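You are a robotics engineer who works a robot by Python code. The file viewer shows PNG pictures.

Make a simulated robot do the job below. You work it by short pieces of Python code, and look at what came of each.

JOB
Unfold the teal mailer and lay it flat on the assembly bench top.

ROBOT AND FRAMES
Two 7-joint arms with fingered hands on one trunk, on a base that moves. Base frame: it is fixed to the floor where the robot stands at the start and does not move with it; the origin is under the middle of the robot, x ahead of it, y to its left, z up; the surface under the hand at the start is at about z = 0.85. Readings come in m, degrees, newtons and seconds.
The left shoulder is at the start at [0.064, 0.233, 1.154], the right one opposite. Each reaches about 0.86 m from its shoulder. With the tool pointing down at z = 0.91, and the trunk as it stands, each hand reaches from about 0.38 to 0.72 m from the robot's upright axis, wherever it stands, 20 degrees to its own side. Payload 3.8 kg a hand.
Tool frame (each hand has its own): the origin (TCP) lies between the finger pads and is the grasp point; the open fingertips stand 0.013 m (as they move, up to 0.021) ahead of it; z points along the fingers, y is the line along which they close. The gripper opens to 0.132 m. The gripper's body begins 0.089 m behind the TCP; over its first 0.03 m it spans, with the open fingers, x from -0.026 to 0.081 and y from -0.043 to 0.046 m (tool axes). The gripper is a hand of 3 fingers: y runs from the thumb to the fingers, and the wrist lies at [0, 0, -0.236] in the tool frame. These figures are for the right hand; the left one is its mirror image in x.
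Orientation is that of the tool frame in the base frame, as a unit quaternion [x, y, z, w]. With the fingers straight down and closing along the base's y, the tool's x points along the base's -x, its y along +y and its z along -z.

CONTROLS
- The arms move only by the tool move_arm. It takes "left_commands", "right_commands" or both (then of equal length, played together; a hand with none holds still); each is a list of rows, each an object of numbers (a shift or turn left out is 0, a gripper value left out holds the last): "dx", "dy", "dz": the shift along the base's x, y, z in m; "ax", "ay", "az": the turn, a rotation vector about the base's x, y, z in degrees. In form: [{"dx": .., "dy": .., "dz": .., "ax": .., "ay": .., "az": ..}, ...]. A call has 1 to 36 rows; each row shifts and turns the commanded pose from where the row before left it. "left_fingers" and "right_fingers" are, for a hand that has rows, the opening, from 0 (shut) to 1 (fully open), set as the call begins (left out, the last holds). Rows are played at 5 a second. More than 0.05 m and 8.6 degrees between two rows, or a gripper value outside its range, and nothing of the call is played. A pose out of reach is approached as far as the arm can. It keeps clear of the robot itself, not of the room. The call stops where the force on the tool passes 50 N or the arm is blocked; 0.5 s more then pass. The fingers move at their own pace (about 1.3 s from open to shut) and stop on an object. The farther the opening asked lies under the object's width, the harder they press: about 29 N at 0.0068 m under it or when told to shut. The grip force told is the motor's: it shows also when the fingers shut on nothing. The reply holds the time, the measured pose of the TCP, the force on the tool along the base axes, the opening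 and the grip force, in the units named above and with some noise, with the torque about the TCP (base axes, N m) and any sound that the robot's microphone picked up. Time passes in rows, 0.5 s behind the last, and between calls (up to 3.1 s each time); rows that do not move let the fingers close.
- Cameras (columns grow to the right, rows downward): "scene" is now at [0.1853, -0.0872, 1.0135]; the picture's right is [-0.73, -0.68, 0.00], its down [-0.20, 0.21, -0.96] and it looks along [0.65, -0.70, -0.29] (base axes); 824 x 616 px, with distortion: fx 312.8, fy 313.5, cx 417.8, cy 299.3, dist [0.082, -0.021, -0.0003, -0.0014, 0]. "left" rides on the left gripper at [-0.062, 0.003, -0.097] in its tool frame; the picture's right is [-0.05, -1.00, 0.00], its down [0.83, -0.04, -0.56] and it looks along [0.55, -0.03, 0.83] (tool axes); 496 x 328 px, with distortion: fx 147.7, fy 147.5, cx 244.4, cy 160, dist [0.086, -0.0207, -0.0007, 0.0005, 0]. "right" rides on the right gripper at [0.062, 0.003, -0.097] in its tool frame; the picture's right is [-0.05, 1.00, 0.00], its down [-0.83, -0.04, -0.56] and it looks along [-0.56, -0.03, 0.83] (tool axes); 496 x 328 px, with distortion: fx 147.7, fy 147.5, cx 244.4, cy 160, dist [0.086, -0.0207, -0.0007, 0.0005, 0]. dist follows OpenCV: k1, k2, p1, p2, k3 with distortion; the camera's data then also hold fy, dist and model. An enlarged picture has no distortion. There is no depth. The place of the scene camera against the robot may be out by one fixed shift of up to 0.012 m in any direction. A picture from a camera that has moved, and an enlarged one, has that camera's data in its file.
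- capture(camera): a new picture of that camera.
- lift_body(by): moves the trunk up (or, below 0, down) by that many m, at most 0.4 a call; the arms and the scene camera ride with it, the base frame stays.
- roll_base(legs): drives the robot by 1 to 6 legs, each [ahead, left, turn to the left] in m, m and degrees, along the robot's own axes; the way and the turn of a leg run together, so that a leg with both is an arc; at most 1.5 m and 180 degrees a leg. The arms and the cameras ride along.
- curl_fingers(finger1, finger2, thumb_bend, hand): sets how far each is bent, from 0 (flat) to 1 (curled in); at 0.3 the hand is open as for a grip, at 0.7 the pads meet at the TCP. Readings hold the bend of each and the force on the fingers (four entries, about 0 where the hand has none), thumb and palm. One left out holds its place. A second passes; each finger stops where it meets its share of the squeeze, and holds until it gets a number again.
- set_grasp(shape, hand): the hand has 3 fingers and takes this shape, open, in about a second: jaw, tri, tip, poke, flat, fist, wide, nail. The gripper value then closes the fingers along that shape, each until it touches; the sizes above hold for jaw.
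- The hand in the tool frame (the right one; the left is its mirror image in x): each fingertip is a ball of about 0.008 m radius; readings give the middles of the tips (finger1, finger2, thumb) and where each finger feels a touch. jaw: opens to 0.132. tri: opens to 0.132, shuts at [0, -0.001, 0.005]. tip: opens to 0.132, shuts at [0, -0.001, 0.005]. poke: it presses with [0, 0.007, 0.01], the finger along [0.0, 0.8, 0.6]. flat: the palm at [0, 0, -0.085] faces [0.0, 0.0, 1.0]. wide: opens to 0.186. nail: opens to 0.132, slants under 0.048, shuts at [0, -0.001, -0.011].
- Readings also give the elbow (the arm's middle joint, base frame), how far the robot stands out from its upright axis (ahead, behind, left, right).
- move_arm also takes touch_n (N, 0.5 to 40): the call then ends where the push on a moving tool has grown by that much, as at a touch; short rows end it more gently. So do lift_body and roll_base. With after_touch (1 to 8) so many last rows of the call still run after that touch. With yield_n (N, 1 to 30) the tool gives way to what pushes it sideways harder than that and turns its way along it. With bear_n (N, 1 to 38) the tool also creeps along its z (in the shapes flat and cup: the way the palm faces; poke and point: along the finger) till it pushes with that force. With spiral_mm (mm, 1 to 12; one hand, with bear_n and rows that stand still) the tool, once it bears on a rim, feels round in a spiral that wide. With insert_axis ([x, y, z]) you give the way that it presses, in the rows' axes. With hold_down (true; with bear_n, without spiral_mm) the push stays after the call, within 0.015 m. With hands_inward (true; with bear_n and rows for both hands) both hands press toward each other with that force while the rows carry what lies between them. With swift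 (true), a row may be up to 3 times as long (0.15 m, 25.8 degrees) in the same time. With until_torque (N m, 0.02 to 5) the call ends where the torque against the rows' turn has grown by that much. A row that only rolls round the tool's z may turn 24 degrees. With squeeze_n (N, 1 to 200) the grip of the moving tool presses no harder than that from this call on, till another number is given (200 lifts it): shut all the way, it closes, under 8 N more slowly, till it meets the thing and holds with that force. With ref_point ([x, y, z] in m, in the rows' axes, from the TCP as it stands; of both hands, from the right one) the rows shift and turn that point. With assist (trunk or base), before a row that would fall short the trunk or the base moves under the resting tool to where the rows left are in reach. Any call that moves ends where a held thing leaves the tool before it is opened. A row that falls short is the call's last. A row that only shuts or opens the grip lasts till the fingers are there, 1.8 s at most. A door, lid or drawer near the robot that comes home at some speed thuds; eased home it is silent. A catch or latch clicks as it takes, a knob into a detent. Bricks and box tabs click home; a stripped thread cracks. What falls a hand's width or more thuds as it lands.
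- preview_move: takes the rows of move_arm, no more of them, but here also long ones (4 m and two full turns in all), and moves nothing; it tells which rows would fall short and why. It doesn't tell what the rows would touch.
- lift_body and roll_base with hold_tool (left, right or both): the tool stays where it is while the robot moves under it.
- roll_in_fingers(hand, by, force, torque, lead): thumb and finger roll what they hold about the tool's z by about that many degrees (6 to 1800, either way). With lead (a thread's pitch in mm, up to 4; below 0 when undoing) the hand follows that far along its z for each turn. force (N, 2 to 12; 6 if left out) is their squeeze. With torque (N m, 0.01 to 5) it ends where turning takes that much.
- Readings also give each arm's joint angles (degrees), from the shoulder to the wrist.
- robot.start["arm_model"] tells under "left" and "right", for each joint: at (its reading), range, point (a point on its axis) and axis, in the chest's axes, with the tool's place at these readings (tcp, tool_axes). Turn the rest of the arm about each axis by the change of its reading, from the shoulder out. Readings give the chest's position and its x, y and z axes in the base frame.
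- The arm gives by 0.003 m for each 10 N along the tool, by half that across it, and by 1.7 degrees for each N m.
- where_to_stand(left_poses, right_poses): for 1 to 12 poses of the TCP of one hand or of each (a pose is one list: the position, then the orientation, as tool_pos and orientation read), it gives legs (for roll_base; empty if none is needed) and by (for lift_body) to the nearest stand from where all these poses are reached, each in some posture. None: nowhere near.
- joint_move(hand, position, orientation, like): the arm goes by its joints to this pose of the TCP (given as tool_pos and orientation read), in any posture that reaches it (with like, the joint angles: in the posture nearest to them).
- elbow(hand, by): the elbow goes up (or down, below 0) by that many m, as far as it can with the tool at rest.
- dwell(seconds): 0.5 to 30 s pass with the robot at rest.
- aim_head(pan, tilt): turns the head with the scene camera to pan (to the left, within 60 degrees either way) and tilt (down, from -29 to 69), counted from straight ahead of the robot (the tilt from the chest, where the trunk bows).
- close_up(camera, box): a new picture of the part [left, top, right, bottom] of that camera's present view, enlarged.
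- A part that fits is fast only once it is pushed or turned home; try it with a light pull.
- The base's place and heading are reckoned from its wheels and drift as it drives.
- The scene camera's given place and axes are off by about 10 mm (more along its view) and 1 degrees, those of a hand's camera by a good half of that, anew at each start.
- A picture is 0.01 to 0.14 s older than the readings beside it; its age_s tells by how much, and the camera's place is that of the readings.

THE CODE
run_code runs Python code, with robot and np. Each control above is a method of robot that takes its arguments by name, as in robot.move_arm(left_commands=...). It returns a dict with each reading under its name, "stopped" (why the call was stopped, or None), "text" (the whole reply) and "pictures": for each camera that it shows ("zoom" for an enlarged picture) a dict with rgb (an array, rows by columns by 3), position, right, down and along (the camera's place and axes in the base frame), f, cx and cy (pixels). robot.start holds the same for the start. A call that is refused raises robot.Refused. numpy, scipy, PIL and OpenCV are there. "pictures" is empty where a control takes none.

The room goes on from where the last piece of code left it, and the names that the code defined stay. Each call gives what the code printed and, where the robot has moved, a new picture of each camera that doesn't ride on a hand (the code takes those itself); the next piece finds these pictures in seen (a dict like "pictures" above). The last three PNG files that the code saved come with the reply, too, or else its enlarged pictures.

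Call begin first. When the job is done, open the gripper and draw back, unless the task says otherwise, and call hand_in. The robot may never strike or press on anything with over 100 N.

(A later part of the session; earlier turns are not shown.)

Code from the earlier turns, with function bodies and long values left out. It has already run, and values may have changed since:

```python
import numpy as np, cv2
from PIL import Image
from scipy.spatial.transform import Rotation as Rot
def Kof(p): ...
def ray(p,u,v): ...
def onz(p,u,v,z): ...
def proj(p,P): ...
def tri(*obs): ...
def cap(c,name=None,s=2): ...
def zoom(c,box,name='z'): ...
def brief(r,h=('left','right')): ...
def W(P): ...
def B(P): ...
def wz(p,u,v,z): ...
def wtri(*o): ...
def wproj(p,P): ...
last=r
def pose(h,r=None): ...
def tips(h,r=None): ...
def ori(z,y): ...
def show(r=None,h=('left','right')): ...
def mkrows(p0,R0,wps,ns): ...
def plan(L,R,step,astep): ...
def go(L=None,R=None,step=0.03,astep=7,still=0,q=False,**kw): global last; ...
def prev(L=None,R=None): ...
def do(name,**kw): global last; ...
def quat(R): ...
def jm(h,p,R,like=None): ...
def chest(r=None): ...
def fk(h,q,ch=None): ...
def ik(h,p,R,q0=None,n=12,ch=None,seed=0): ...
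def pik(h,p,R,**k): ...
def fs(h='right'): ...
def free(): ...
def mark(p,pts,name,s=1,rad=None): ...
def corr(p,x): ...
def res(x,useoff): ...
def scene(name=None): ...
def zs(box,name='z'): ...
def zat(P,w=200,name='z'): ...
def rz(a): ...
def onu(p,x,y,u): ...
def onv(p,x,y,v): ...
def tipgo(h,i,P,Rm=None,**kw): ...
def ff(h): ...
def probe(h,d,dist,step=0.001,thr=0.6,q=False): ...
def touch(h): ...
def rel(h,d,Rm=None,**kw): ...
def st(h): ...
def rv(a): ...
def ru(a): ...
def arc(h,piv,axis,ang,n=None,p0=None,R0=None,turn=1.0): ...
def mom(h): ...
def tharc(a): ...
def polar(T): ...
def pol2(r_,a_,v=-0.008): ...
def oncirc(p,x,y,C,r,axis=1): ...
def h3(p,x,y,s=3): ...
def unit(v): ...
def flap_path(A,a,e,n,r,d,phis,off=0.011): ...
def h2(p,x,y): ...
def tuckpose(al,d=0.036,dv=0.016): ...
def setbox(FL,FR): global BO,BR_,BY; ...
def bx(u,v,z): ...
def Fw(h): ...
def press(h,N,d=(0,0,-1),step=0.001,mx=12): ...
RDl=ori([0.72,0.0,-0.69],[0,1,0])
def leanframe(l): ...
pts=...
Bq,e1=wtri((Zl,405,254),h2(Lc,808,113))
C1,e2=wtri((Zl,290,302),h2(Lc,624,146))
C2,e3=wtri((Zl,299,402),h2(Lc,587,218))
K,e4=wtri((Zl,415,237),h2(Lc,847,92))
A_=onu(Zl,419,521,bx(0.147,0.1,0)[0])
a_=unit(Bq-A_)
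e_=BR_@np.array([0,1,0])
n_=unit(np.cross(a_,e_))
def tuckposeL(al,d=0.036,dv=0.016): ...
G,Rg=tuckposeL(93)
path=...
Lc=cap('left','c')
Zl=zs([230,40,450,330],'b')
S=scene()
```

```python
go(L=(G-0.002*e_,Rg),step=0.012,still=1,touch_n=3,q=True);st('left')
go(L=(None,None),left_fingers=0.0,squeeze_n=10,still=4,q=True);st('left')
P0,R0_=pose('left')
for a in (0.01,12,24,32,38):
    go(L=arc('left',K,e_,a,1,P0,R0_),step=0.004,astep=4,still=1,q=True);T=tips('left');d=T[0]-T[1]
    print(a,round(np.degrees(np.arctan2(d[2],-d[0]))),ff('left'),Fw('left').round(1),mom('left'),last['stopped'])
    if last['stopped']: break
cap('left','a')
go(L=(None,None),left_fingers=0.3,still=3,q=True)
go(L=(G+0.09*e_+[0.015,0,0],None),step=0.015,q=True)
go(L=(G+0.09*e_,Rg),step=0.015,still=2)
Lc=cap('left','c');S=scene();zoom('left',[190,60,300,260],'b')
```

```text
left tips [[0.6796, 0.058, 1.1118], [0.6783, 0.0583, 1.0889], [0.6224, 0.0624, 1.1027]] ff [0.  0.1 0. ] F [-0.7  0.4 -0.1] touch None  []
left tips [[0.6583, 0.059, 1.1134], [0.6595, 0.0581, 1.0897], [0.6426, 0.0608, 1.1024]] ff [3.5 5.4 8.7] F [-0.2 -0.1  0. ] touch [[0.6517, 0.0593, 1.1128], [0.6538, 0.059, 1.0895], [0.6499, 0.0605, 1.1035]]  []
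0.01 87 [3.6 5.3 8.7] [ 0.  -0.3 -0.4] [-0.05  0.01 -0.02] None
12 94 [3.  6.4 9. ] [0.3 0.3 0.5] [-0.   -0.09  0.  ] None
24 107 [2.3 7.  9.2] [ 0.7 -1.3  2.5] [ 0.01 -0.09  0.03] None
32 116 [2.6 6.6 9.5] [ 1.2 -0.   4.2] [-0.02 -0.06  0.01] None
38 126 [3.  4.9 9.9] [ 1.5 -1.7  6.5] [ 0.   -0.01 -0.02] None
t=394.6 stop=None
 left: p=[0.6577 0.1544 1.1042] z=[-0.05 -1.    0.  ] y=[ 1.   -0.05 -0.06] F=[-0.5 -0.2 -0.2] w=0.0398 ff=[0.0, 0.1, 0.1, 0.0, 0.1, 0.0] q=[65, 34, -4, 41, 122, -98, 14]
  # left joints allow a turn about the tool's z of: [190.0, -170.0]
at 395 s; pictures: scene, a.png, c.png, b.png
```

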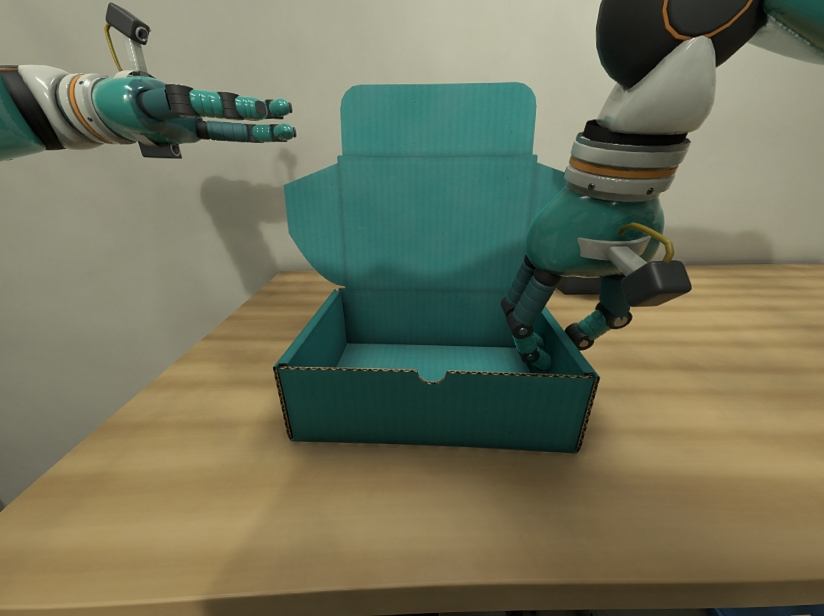

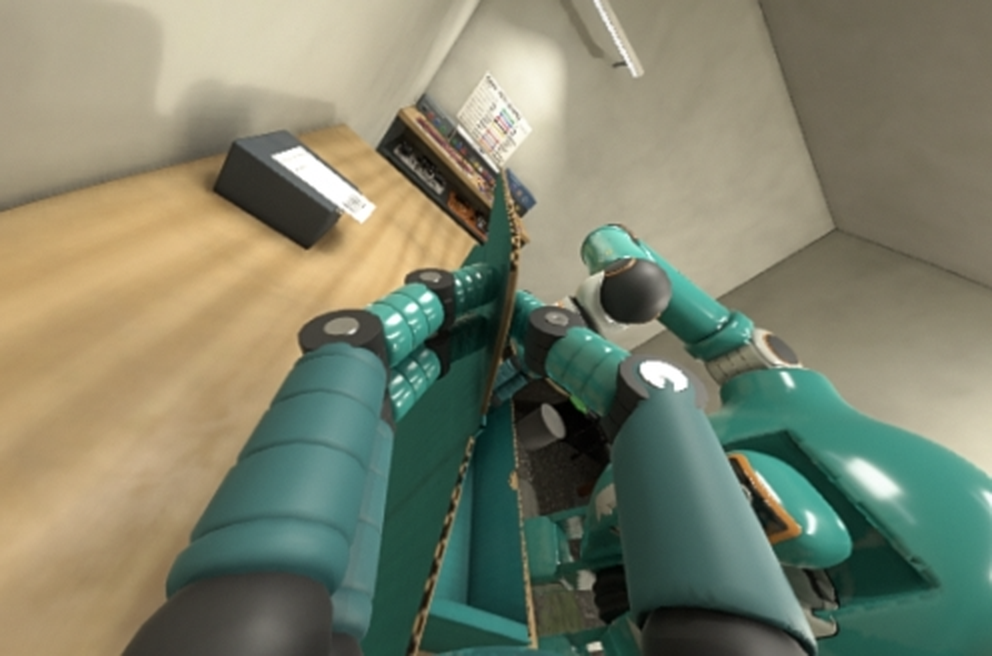

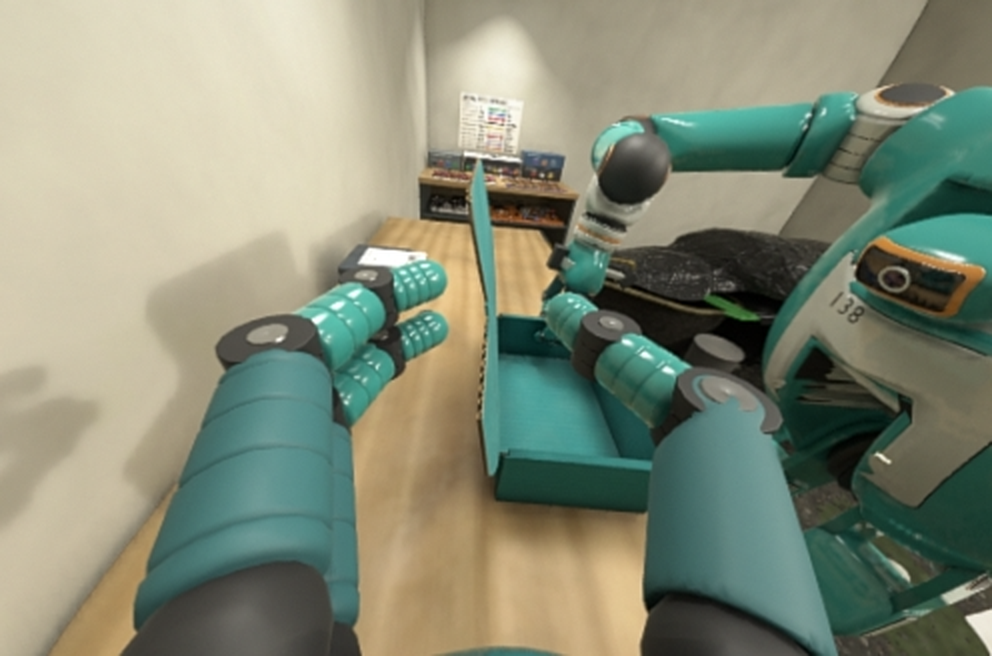

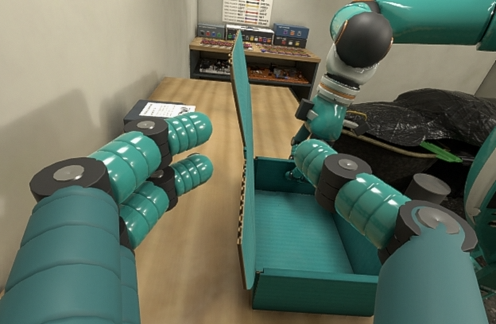

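```python
RWl=BR_@ori([0.2,0,-0.98],[0,-1,0]);Gl=bx(0.065,0.112,0.905)
path=[([0.60,0.22,1.09],None),([0.53,0.21,1.04],ori([0.15,-0.6,-0.78],[1,-0.3,0])),([0.51,0.15,1.01],RWl),(Gl-0.05*RWl[:,2],RWl)]
prev(L=path);go(L=path,step=0.02,astep=6,still=2)
go(L=(Gl,RWl),step=0.01,touch_n=3,still=1,q=True);st('left')
go(L=(None,None),left_fingers=0.0,squeeze_n=12,still=4,q=True);st('left');st('right')
Lc=cap('left','c')
```

```text
every row is in reach
left fingertips at the last pose, as now bent (base frame): [[0.399, -0.377, 0.946], [0.42, -0.389, 0.95], [0.435, -0.333, 0.949]]
t=402.3 stop=None
 left: p=[0.5283 0.1021 0.9525] z=[ 0.21 -0.01 -0.98] y=[-0.05 -1.   -0.  ] F=[0.1 0.3 0.1] w=0.0398 ff=[0.0, 0.1, 0.0, 0.0, 0.1, 0.0] q=[75, 46, -56, 110, 71, -97, -19]
  # left joints allow a turn about the tool's z of: [150.0, -200.0]
left tips [[0.5282, 0.0771, 0.8976], [0.5528, 0.0745, 0.9017], [0.5428, 0.1325, 0.9004]] ff [0.  0.1 0.1] F [ 0.3 -0.4  0.4] touch None  []
left tips [[0.5299, 0.0922, 0.8982], [0.5529, 0.0916, 0.9019], [0.5421, 0.1141, 0.9014]] ff [3.8 6.3 9.4] F [-0.  -0.6  0.3] touch [[0.5293, 0.0979, 0.8987], [0.552, 0.0973, 0.9019], [0.542, 0.1062, 0.9009]]  []
right tips [[0.5228, -0.1113, 0.8954], [0.5467, -0.1122, 0.9001], [0.5366, -0.1344, 0.8988]] ff [ 8.7  4.7 12.8] F [0.2 0.5 5.7] touch [[0.5239, -0.1175, 0.8959], [0.547, -0.1185, 0.9002], [0.5365, -0.1278, 0.899]]  []
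at 408 s; pictures: scene, c.png
```

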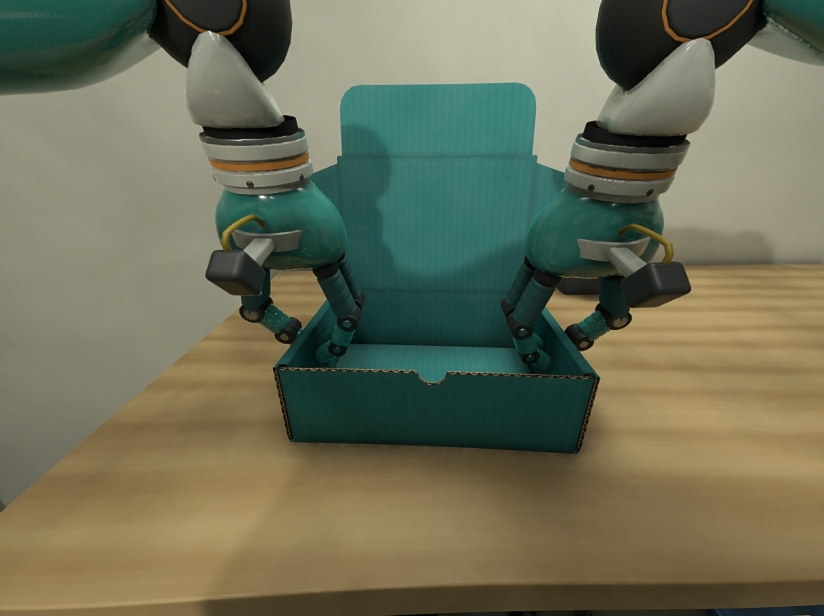

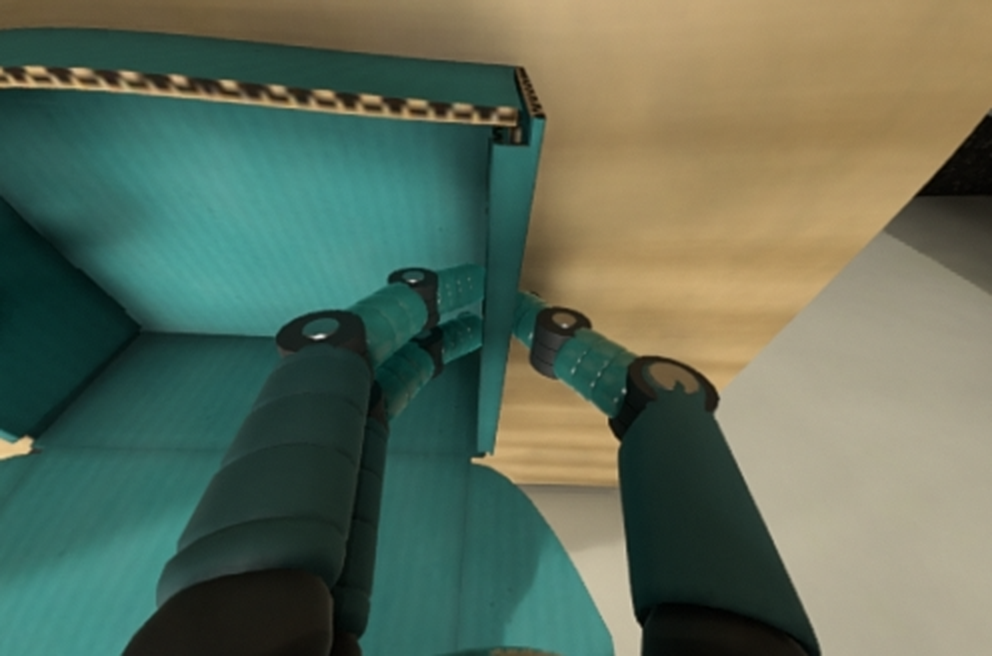

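```python
zoom('right',[205,5,295,65],'a')
rel('right',[0,0,0.0015],still=2,q=True);st('right')
Ub=BR_@np.array([1,0,0]);P0,R0_=pose('right');PV=np.array([0.535,-0.123,0.898])
for a in (5,10,15,20):
    go(R=arc('right',PV,Ub,a,1,P0,R0_),step=0.004,astep=2,still=2,q=True);st('right');print('   M',mom('right'),last['right_grip_width'],'L',Fw('left').round(1))
    if last['stopped']: break
zoom('right',[180,0,340,106],'b');zs([490,270,650,390],'c')
```

```text
right tips [[0.5228, -0.1113, 0.8957], [0.5466, -0.1118, 0.8991], [0.5366, -0.1344, 0.8991]] ff [ 8.3  4.3 12.8] F [-0.   0.6  2.8] touch [[0.5235, -0.1175, 0.8957], [0.546, -0.1186, 0.899], [0.5368, -0.1273, 0.8987]]  []
right tips [[0.5236, -0.1114, 0.8948], [0.5463, -0.1121, 0.9], [0.5363, -0.1335, 0.8982]] ff [ 8.5  4.5 13.9] F [ 2.3 -0.5  4.4] touch [[0.5237, -0.1183, 0.8958], [0.5452, -0.1188, 0.9], [0.5371, -0.1271, 0.8976]]  []
   M [-0.01 -0.03 -0.1 ] 0.0069 L [-0.8 -0.  -0.1]
right tips [[0.5241, -0.111, 0.8943], [0.5474, -0.112, 0.8997], [0.5367, -0.1334, 0.8957]] ff [ 8.5  4.9 14.9] F [ 0.2 -0.8  2.4] touch [[0.5234, -0.1156, 0.8949], [0.5465, -0.1183, 0.8993], [0.5367, -0.127, 0.896]]  []
   M [-0.04 -0.01 -0.05] 0.0074 L [-0.8  0.3 -0. ]
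right tips [[0.5219, -0.1108, 0.8966], [0.5451, -0.1122, 0.9021], [0.5345, -0.1332, 0.896]] ff [ 7.9  5.2 14. ] F [ 0.3 -1.1  0. ] touch [[0.5217, -0.1165, 0.8976], [0.5436, -0.1169, 0.9013], [0.5342, -0.1264, 0.8952]]  []
   M [-0.09  0.04 -0.08] 0.0076 L [-0.4  1.4  0.3]
right tips [[0.5248, -0.1119, 0.8978], [0.5482, -0.1134, 0.9028], [0.5375, -0.1342, 0.8954]] ff [ 8.1  6.7 15.7] F [-0.  -1.5 -0.3] touch [[0.5243, -0.1181, 0.8983], [0.5475, -0.1191, 0.9021], [0.5369, -0.1274, 0.8948]]  []
   M [-0.15 -0.   -0.06] 0.0074 L [-0.2  0.6  0.7]
at 413 s; pictures: scene, a.png, b.png, c.png
```

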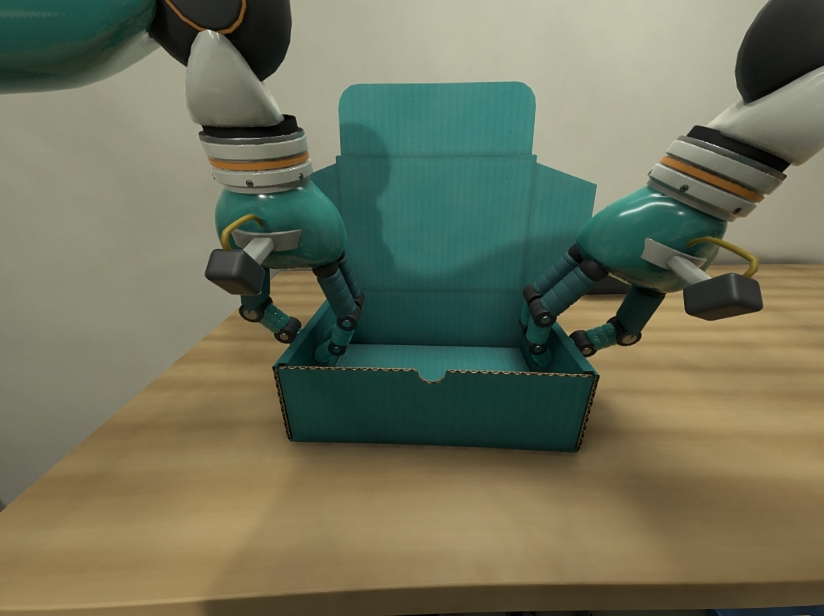

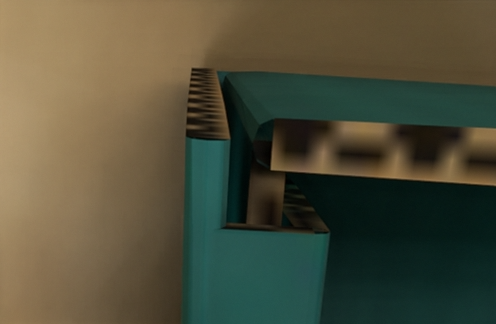

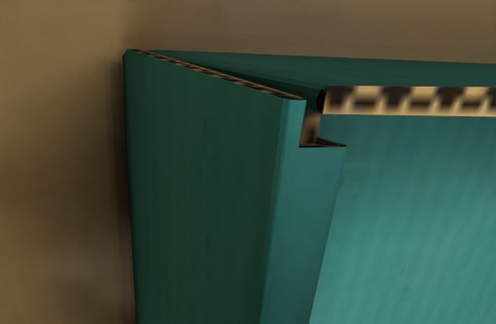

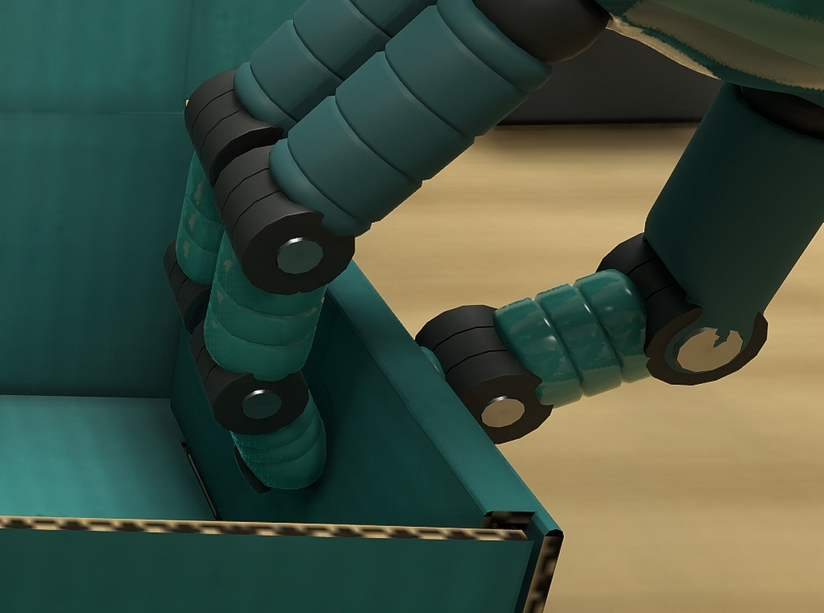

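```python
zs([505,335,565,385],'a')
for a in (25,30):
    go(R=arc('right',PV,Ub,a,1,P0,R0_),step=0.004,astep=2,still=2,q=True);st('right');print('   M',mom('right'),last['right_grip_width'],'L',Fw('left').round(1))
    if last['stopped']: break
zs([505,335,565,385],'b');zs([490,270,650,390],'c')
```

```text
right tips [[0.5251, -0.1101, 0.8986], [0.5476, -0.1116, 0.9037], [0.5377, -0.132, 0.8943]] ff [ 8.6  7.8 18.6] F [-0.5 -2.9 -0.3] touch [[0.524, -0.1159, 0.8981], [0.548, -0.1165, 0.9048], [0.5371, -0.1253, 0.8957]]  []
   M [-0.24 -0.03 -0.03] 0.0079 L [0.  2.7 0.6]
right tips [[0.5222, -0.1113, 0.9014], [0.5451, -0.1139, 0.9063], [0.5354, -0.1337, 0.8944]] ff [10.   9.7 21.3] F [-0.1 -2.2 -0.1] touch [[0.5228, -0.1169, 0.9009], [0.5468, -0.1182, 0.9044], [0.5356, -0.1268, 0.8948]]  []
   M [-0.28  0.02 -0.04] 0.0074 L [-0.3  2.1  1.1]
at 415 s; pictures: scene, a.png, b.png, c.png
```

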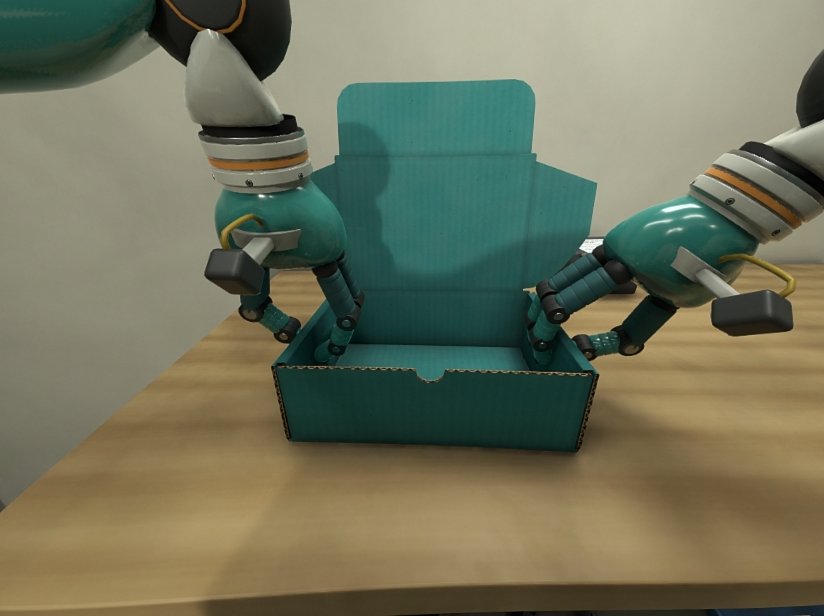

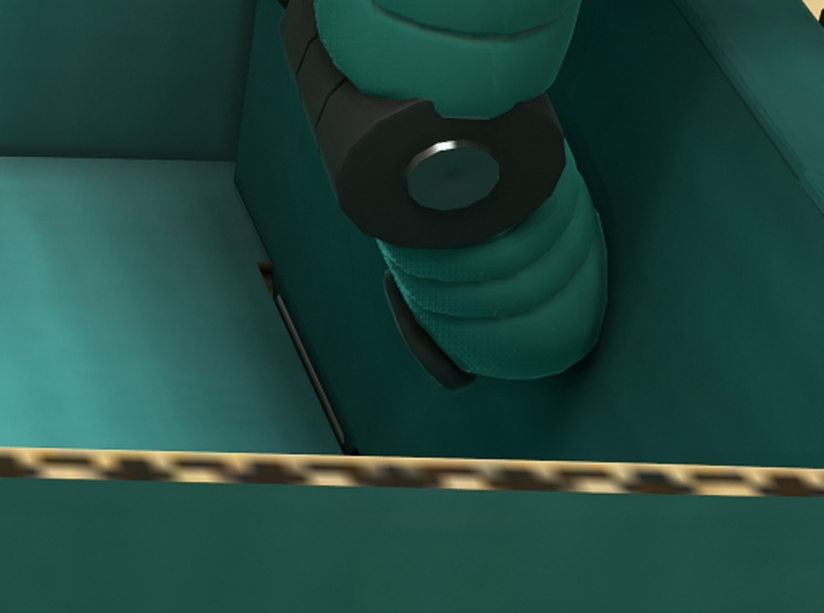

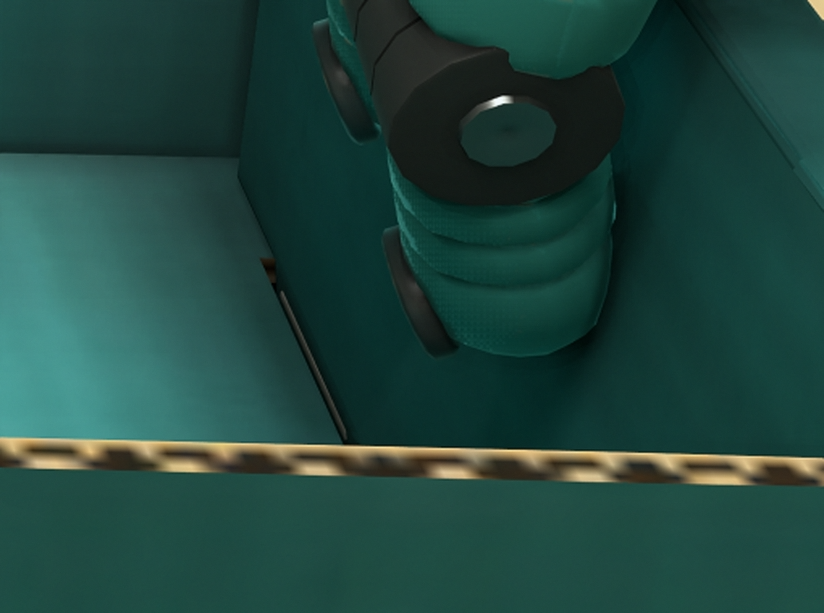

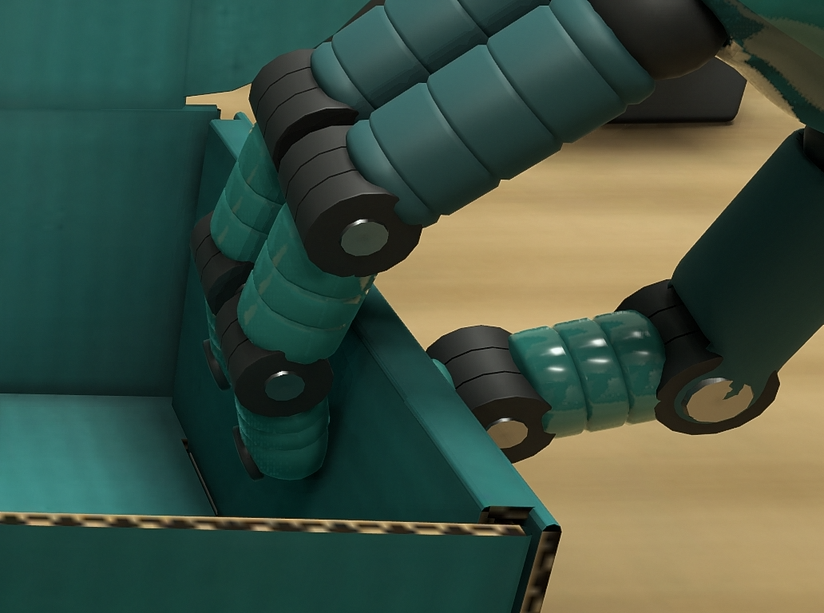

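```python
go(R=arc('right',PV,Ub,0.01,1,P0,R0_),step=0.004,astep=3,still=1,q=True);st('right')
go(R=(None,None),right_fingers=0.25,still=3,q=True)
rel('right',[0,0,0.04],step=0.01,still=2,q=True);st('right')
zs([505,335,565,385],'a');zs([565,355,615,395],'b');Rc=cap('right','c')
```

```text
right tips [[0.5238, -0.1137, 0.8978], [0.5465, -0.1125, 0.9025], [0.5362, -0.1341, 0.8995]] ff [ 7.9  5.1 11.4] F [0.1 1.8 0. ] touch [[0.5228, -0.1187, 0.8984], [0.5458, -0.1192, 0.9028], [0.5376, -0.1282, 0.899]]  []
right tips [[0.5212, -0.0973, 0.9352], [0.5443, -0.096, 0.9388], [0.5351, -0.1467, 0.9379]] ff [0.1 0.  0. ] F [-0.2 -0.1  0.1] touch None  []
at 421 s; pictures: scene, a.png, b.png, c.png
```

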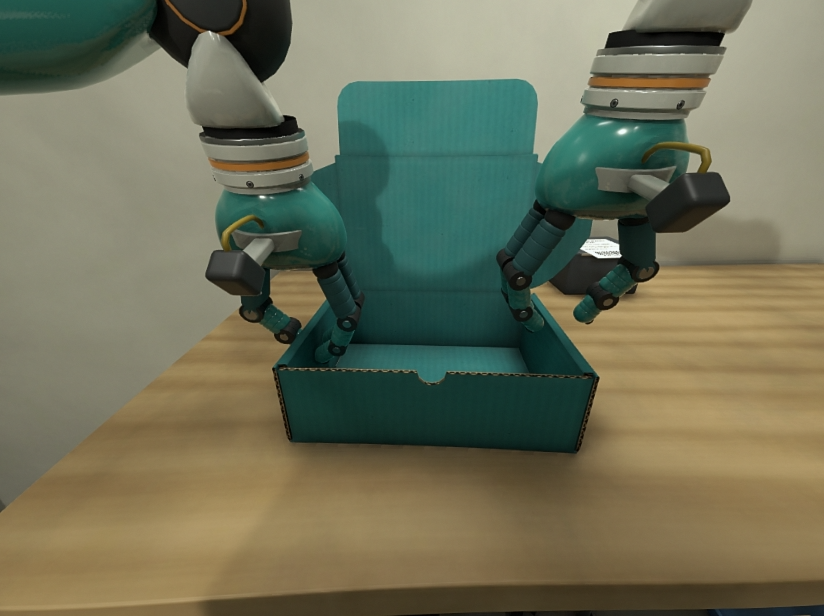

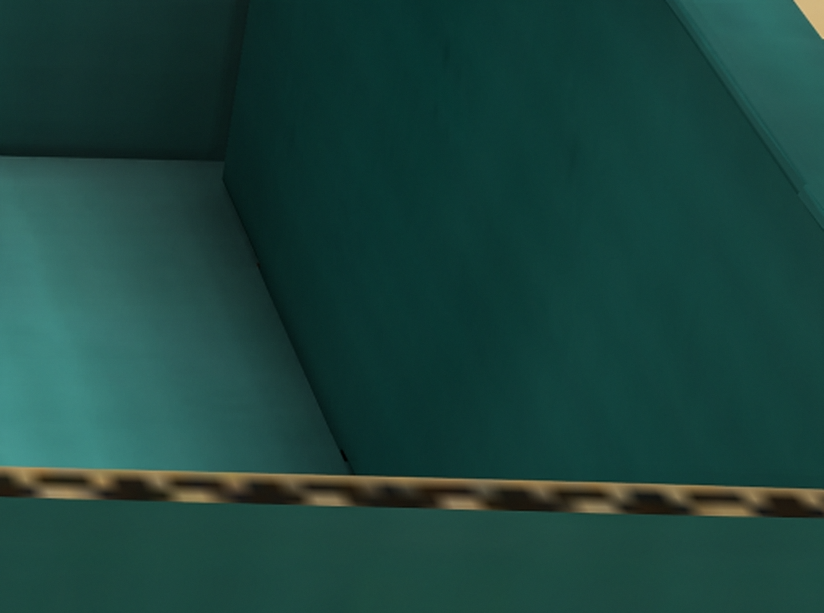

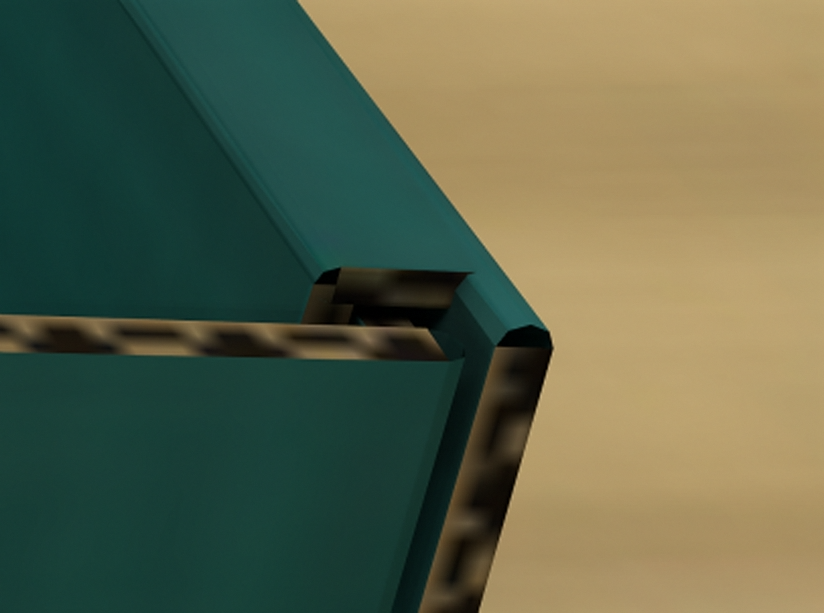

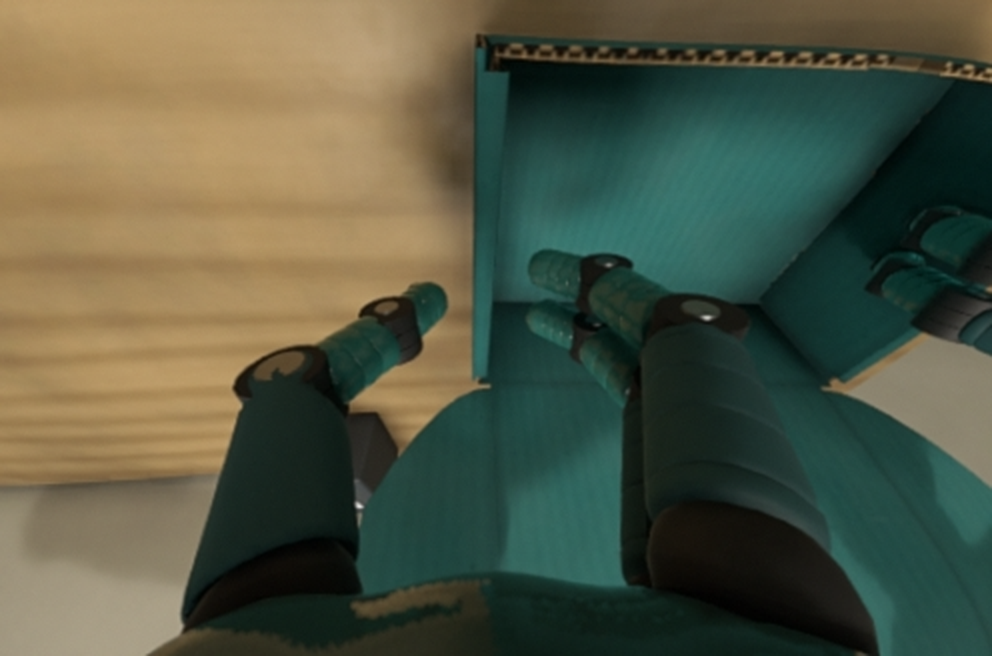

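```python
RV=rz(-2.5)@ori([0.0,0,-1],[0,1,0])
go(R=[([0.535,-0.11,0.95],RV),tipgo('right',2,[0.535,-0.1225,0.941],RV)],step=0.01,still=2)
probe('right',[0,0,-1],0.012)
rel('right',[0,0,0.008],q=True)
RV0=Rot.from_rotvec(np.radians(-12)*Ub).as_matrix()@RV
go(R=[([0.535,-0.1225,0.945],RV0)],step=0.01,still=1)
```

```text
t=422.1 stop=None
 right: p=[ 0.538  -0.0974  0.9461] z=[-0. -0. -1.] y=[ 0.04  1.   -0.  ] F=[ 0.5 -0.6 -0.1] w=0.0332 ff=[0.1, 0.0, 0.0, 0.0, 0.0, 0.0] q=[84, 44, -66, 95, 86, -93, -20]
  # right joints allow a turn about the tool's z of: [190.0, -150.0]
probe right tips [[0.5269, -0.0746, 0.9326], [0.5503, -0.0756, 0.9314], [0.5364, -0.1238, 0.934]] ff [0.1 0.1 2.3] touch [None, None, [0.5365, -0.1257, 0.9246]] None
t=428.9 stop=None
 right: p=[ 0.5363 -0.1232  0.9458] z=[-0.01 -0.21 -0.98] y=[ 0.04  0.98 -0.21] F=[-0.3  0.1  0.2] w=0.0319 ff=[0.1, 0.0, 0.0, 0.0, 0.1, 0.0] q=[88, 41, -71, 93, 84, -101, -19]
  # right joints allow a turn about the tool's z of: [190.0, -150.0]
at 429 s; pictures: scene
```

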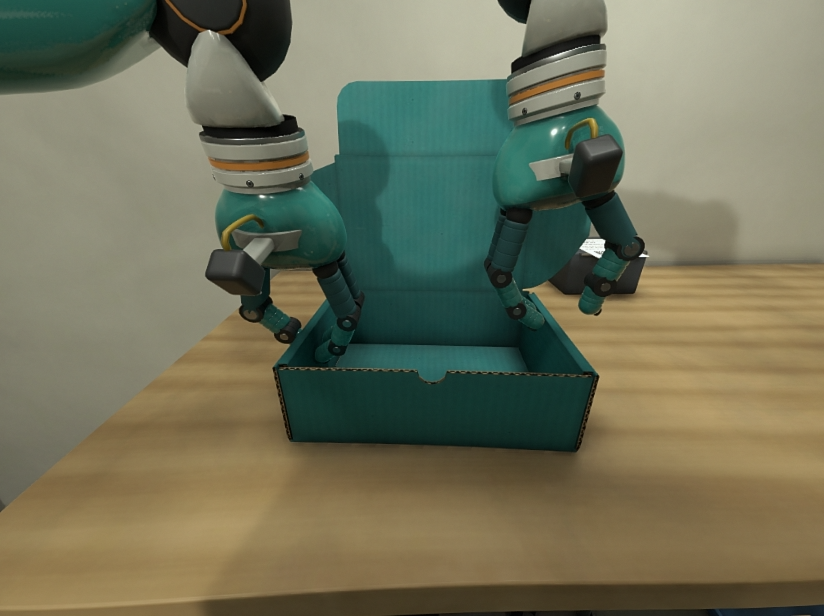

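```python
def rU(a): return Rot.from_rotvec(np.radians(a)*Ub).as_matrix()
go(R=[([0.535,-0.1222,0.9245],rU(-6)@RV)],step=0.005,still=2,q=True);st('right')
go(R=(None,None),right_fingers=0.0,squeeze_n=18,still=4,q=True);st('right')
P0,R0_=pose('right');T=tips('right');PV=(T[2]+(T[0]+T[1])/2)/2;print(PV)
ims=[]
def two():
    a=robot.close_up(camera='scene',box=[505,335,565,385])['pictures']['zoom']['rgb'];b=robot.close_up(camera='scene',box=[560,350,620,400])['pictures']['zoom']['rgb']
    return np.vstack([cv2.resize(x,(412,306),interpolation=cv2.INTER_AREA) for x in (a,b)])
ims.append(two())
for a in (8,16,24):
    go(R=arc('right',PV,Ub,a,1,P0,R0_),step=0.004,astep=2,still=2,q=True);st('right');print('   M',mom('right'),last['right_grip_width'],'L',Fw('left').round(1));ims.append(two())
    if last['stopped']: break
Image.fromarray(np.hstack(ims)).save('a.png')
```

```text
right tips [[0.5231, -0.0969, 0.9162], [0.5465, -0.0979, 0.915], [0.5335, -0.1465, 0.9212]] ff [0. 0. 0.] F [ 0.  -0.2 -0.1] touch None  []
right tips [[0.5216, -0.1113, 0.9178], [0.5453, -0.1123, 0.9176], [0.5329, -0.1328, 0.9214]] ff [ 8.2  9.1 17.9] F [ 0.1 -0.2  0. ] touch [[0.5207, -0.117, 0.9173], [0.5454, -0.1178, 0.9172], [0.5336, -0.1273, 0.9226]]  []
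[ 0.5332 -0.1223  0.9195]
right tips [[0.5219, -0.1115, 0.9193], [0.5462, -0.1123, 0.9184], [0.5332, -0.1333, 0.9196]] ff [ 8.2  8.7 18.4] F [-0.3 -1.5 -0.2] touch [[0.5227, -0.1161, 0.919], [0.5456, -0.1173, 0.9176], [0.5334, -0.1265, 0.9202]]  []
   M [-0.04 -0.02  0.03] 0.0043 L [0.2 1.2 0. ]
right tips [[0.5212, -0.1105, 0.9209], [0.5457, -0.1128, 0.9203], [0.5324, -0.1319, 0.9197]] ff [ 8.6 10.  20.9] F [ 0.4 -2.3  0.1] touch [[0.521, -0.1166, 0.9209], [0.5451, -0.1177, 0.9204], [0.5328, -0.1274, 0.9199]]  []
   M [-0.11  0.02 -0.02] 0.0045 L [0.2 2.2 0.5]
right tips [[0.5225, -0.1107, 0.9198], [0.5463, -0.1113, 0.9203], [0.5334, -0.1317, 0.9169]] ff [ 9.2 11.2 23. ] F [-0.3 -3.  -0. ] touch [[0.5237, -0.1159, 0.9209], [0.5459, -0.117, 0.9198], [0.5338, -0.1271, 0.9166]]  []
   M [-0.17  0.02  0.02] 0.0045 L [ 0.2  2.7 -0.1]
at 437 s; pictures: scene, a.png
```

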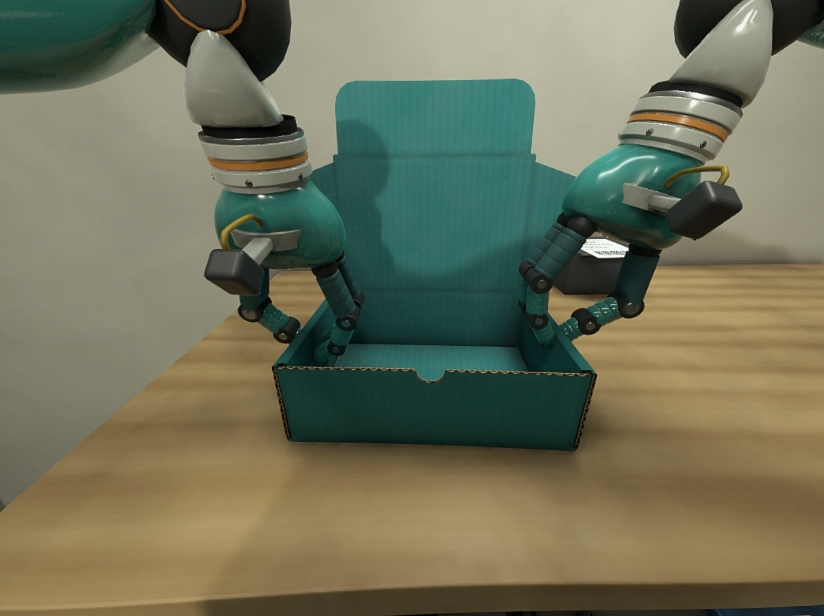

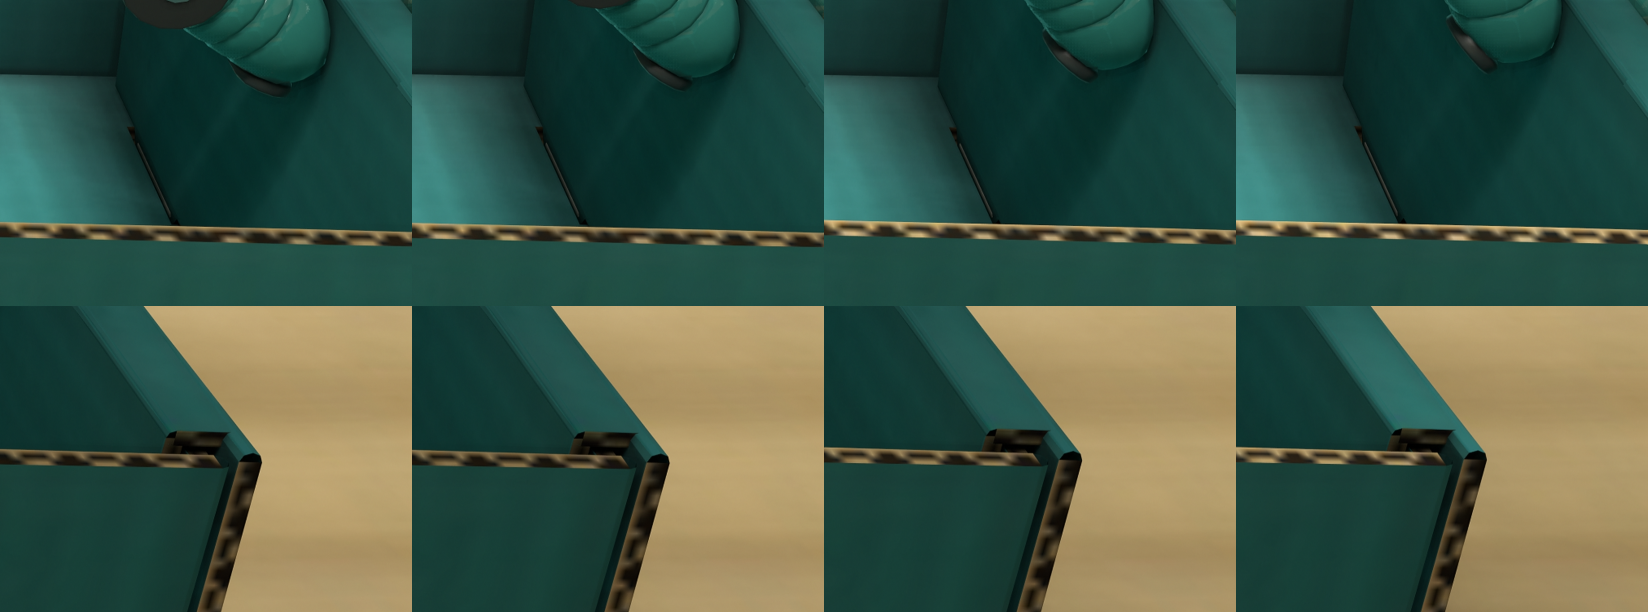

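```python
ims=[]
for a in (30,36,42):
    go(R=arc('right',PV,Ub,a,1,P0,R0_),step=0.004,astep=2,still=2,q=True);st('right');print('   M',mom('right'),last['right_grip_width'],'L',Fw('left').round(1));ims.append(two())
    if last['stopped']: break
Image.fromarray(np.hstack(ims)).save('a.png');zs([490,270,650,390],'c')
```

```text
right tips [[0.5232, -0.1111, 0.922], [0.547, -0.1117, 0.9224], [0.5341, -0.1316, 0.9167]] ff [10.6 12.7 26.6] F [ 0.  -3.8 -0.1] touch [[0.5225, -0.1155, 0.9226], [0.5475, -0.1171, 0.9218], [0.5346, -0.1262, 0.9162]]  []
   M [-0.24  0.05  0.04] 0.0049 L [ 0.1  3.9 -0. ]
right tips [[0.5204, -0.1095, 0.924], [0.5447, -0.1108, 0.9234], [0.5318, -0.13, 0.9159]] ff [13.1 13.7 31.2] F [-0.1 -4.  -0.2] touch [[0.5207, -0.1151, 0.9235], [0.5431, -0.1155, 0.9236], [0.5327, -0.125, 0.9167]]  []
   M [-0.37  0.04  0.02] 0.005 L [0.  4.  0.7]
right tips [[0.5212, -0.108, 0.9257], [0.545, -0.1101, 0.9246], [0.5325, -0.1295, 0.9163]] ff [14.3 17.3 36.7] F [-0.  -4.8 -0. ] touch [[0.5207, -0.1136, 0.9253], [0.5437, -0.115, 0.9248], [0.5322, -0.124, 0.9159]]  []
   M [-0.44  0.09  0.02] 0.0052 L [0.4 4.6 0.9]
at 441 s; pictures: scene, a.png, c.png
```

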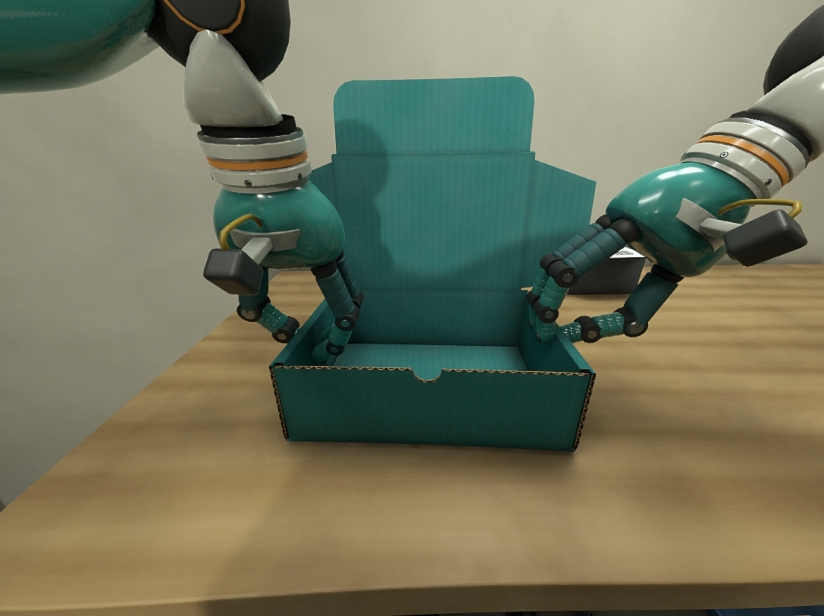

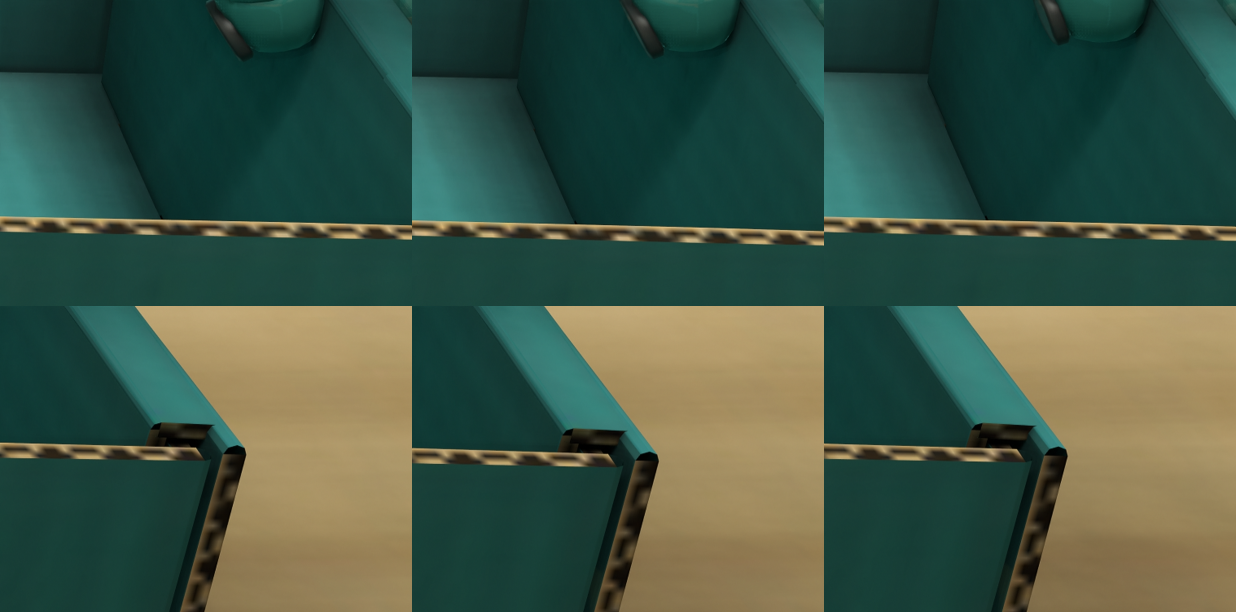

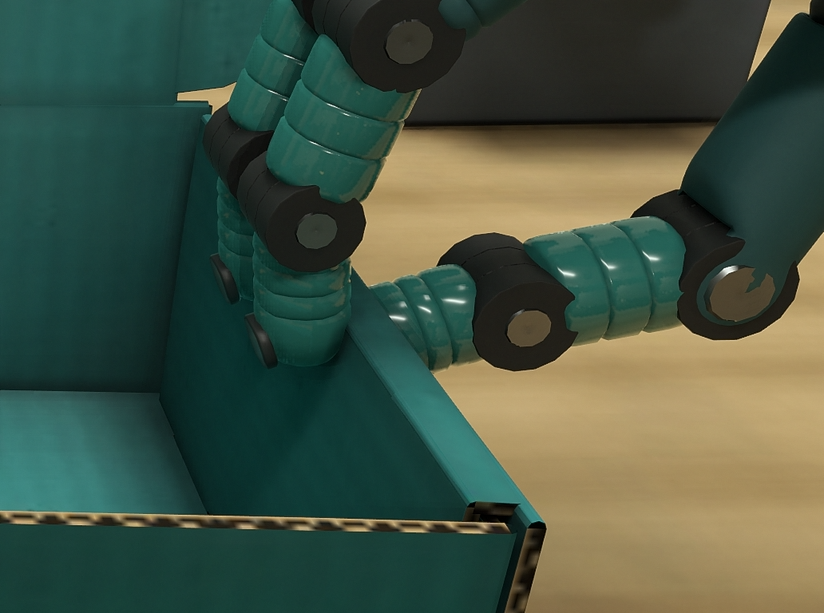

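```python
go(R=arc('right',PV,Ub,20,1,P0,R0_),step=0.004,astep=3,still=1,q=True)
go(R=(None,None),right_fingers=0.25,still=3,q=True);st('right')
Vb=BR_@np.array([0,1,0])
go(R=[([0.535,-0.1222,0.945],None),([0.535,-0.1222,0.945],rU(5)@RV)],step=0.008,q=True)
go(R=tipgo('right',0,[0.523,-0.105,0.9215]),step=0.005,still=2,q=True);st('right')
ims=[]
for i in range(16):
    rel('right',-0.002*Vb,still=2,q=True);print(i,tips('right')[0],ff('right'),Fw('right').round(1),'L',tips('left')[0],Fw('left').round(1),last['stopped'] or '')
    if ff('right').sum()>10 or last['stopped']: break
zs([490,270,650,400],'c');cap('right','b')
```

```text
right tips [[0.522, -0.0975, 0.928], [0.5453, -0.0976, 0.9281], [0.5319, -0.1449, 0.9161]] ff [0.1 0.  0.1] F [-0.1 -0.5 -0.4] touch None  []
right tips [[0.524, -0.104, 0.9213], [0.5473, -0.1042, 0.9212], [0.5339, -0.1528, 0.9176]] ff [0.  0.1 0.2] F [ 0.5  0.4 -0. ] touch None  []
0 [ 0.5248 -0.1054  0.9209] [0.1 0.1 0. ] [-0.3 -0.1 -0.1] L [0.5293 0.0921 0.8987] [ 0.   0.1 -0.5] 
1 [ 0.5246 -0.1077  0.9196] [0.  0.1 0.1] [0.2 0.3 0. ] L [0.5293 0.0921 0.8987] [-0.4  0.5 -0.1] 
2 [ 0.5242 -0.11    0.9201] [0.1 0.1 0.1] [0.2 0.5 0.6] L [0.5293 0.0921 0.8987] [-0.5 -0.1 -0.1] 
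3 [ 0.523  -0.1093  0.92  ] [0.5 0.5 0.1] [0.4 1.1 0.2] L [0.5293 0.0919 0.8988] [ 0.1 -1.  -0.1] 
4 [ 0.5235 -0.1121  0.9199] [1.3 1.5 0.1] [0.  2.1 0.9] L [0.5292 0.0916 0.8987] [ 0.1 -1.7  0.1] 
5 [ 0.5248 -0.1144  0.9204] [1.9 1.7 0.1] [-0.1  3.7 -0.2] L [0.5298 0.0921 0.8992] [-0.2 -3.2  0.5] 
6 [ 0.524  -0.1147  0.9195] [2.8 2.5 0. ] [ 0.4  5.  -0.3] L [0.5286 0.0905 0.8987] [-0.4 -5.   0.2] 
7 [ 0.5243 -0.1155  0.921 ] [3.6 3.4 0. ] [ 0.2  6.7 -0.3] L [0.5293 0.0888 0.8976] [-0.4 -6.5  0.4] 
8 [ 0.5236 -0.1172  0.921 ] [4.4 3.9 0.1] [ 0.4  8.4 -0.6] L [0.5287 0.0887 0.8977] [-0.2 -8.   0.4] 
9 [ 0.5235 -0.1184  0.9188] [5.4 4.6 0. ] [ 0.6  9.5 -0.7] L [0.5273 0.0857 0.8986] [-0.4 -9.2  0.6] 
10 [ 0.5227 -0.1186  0.9182] [6.1 5.5 0. ] [ 0.5 11.6 -0.9] L [0.5263 0.085  0.8983] [ -0.1 -11.1   0.8]
at 458 s; pictures: scene, c.png, b.png
```

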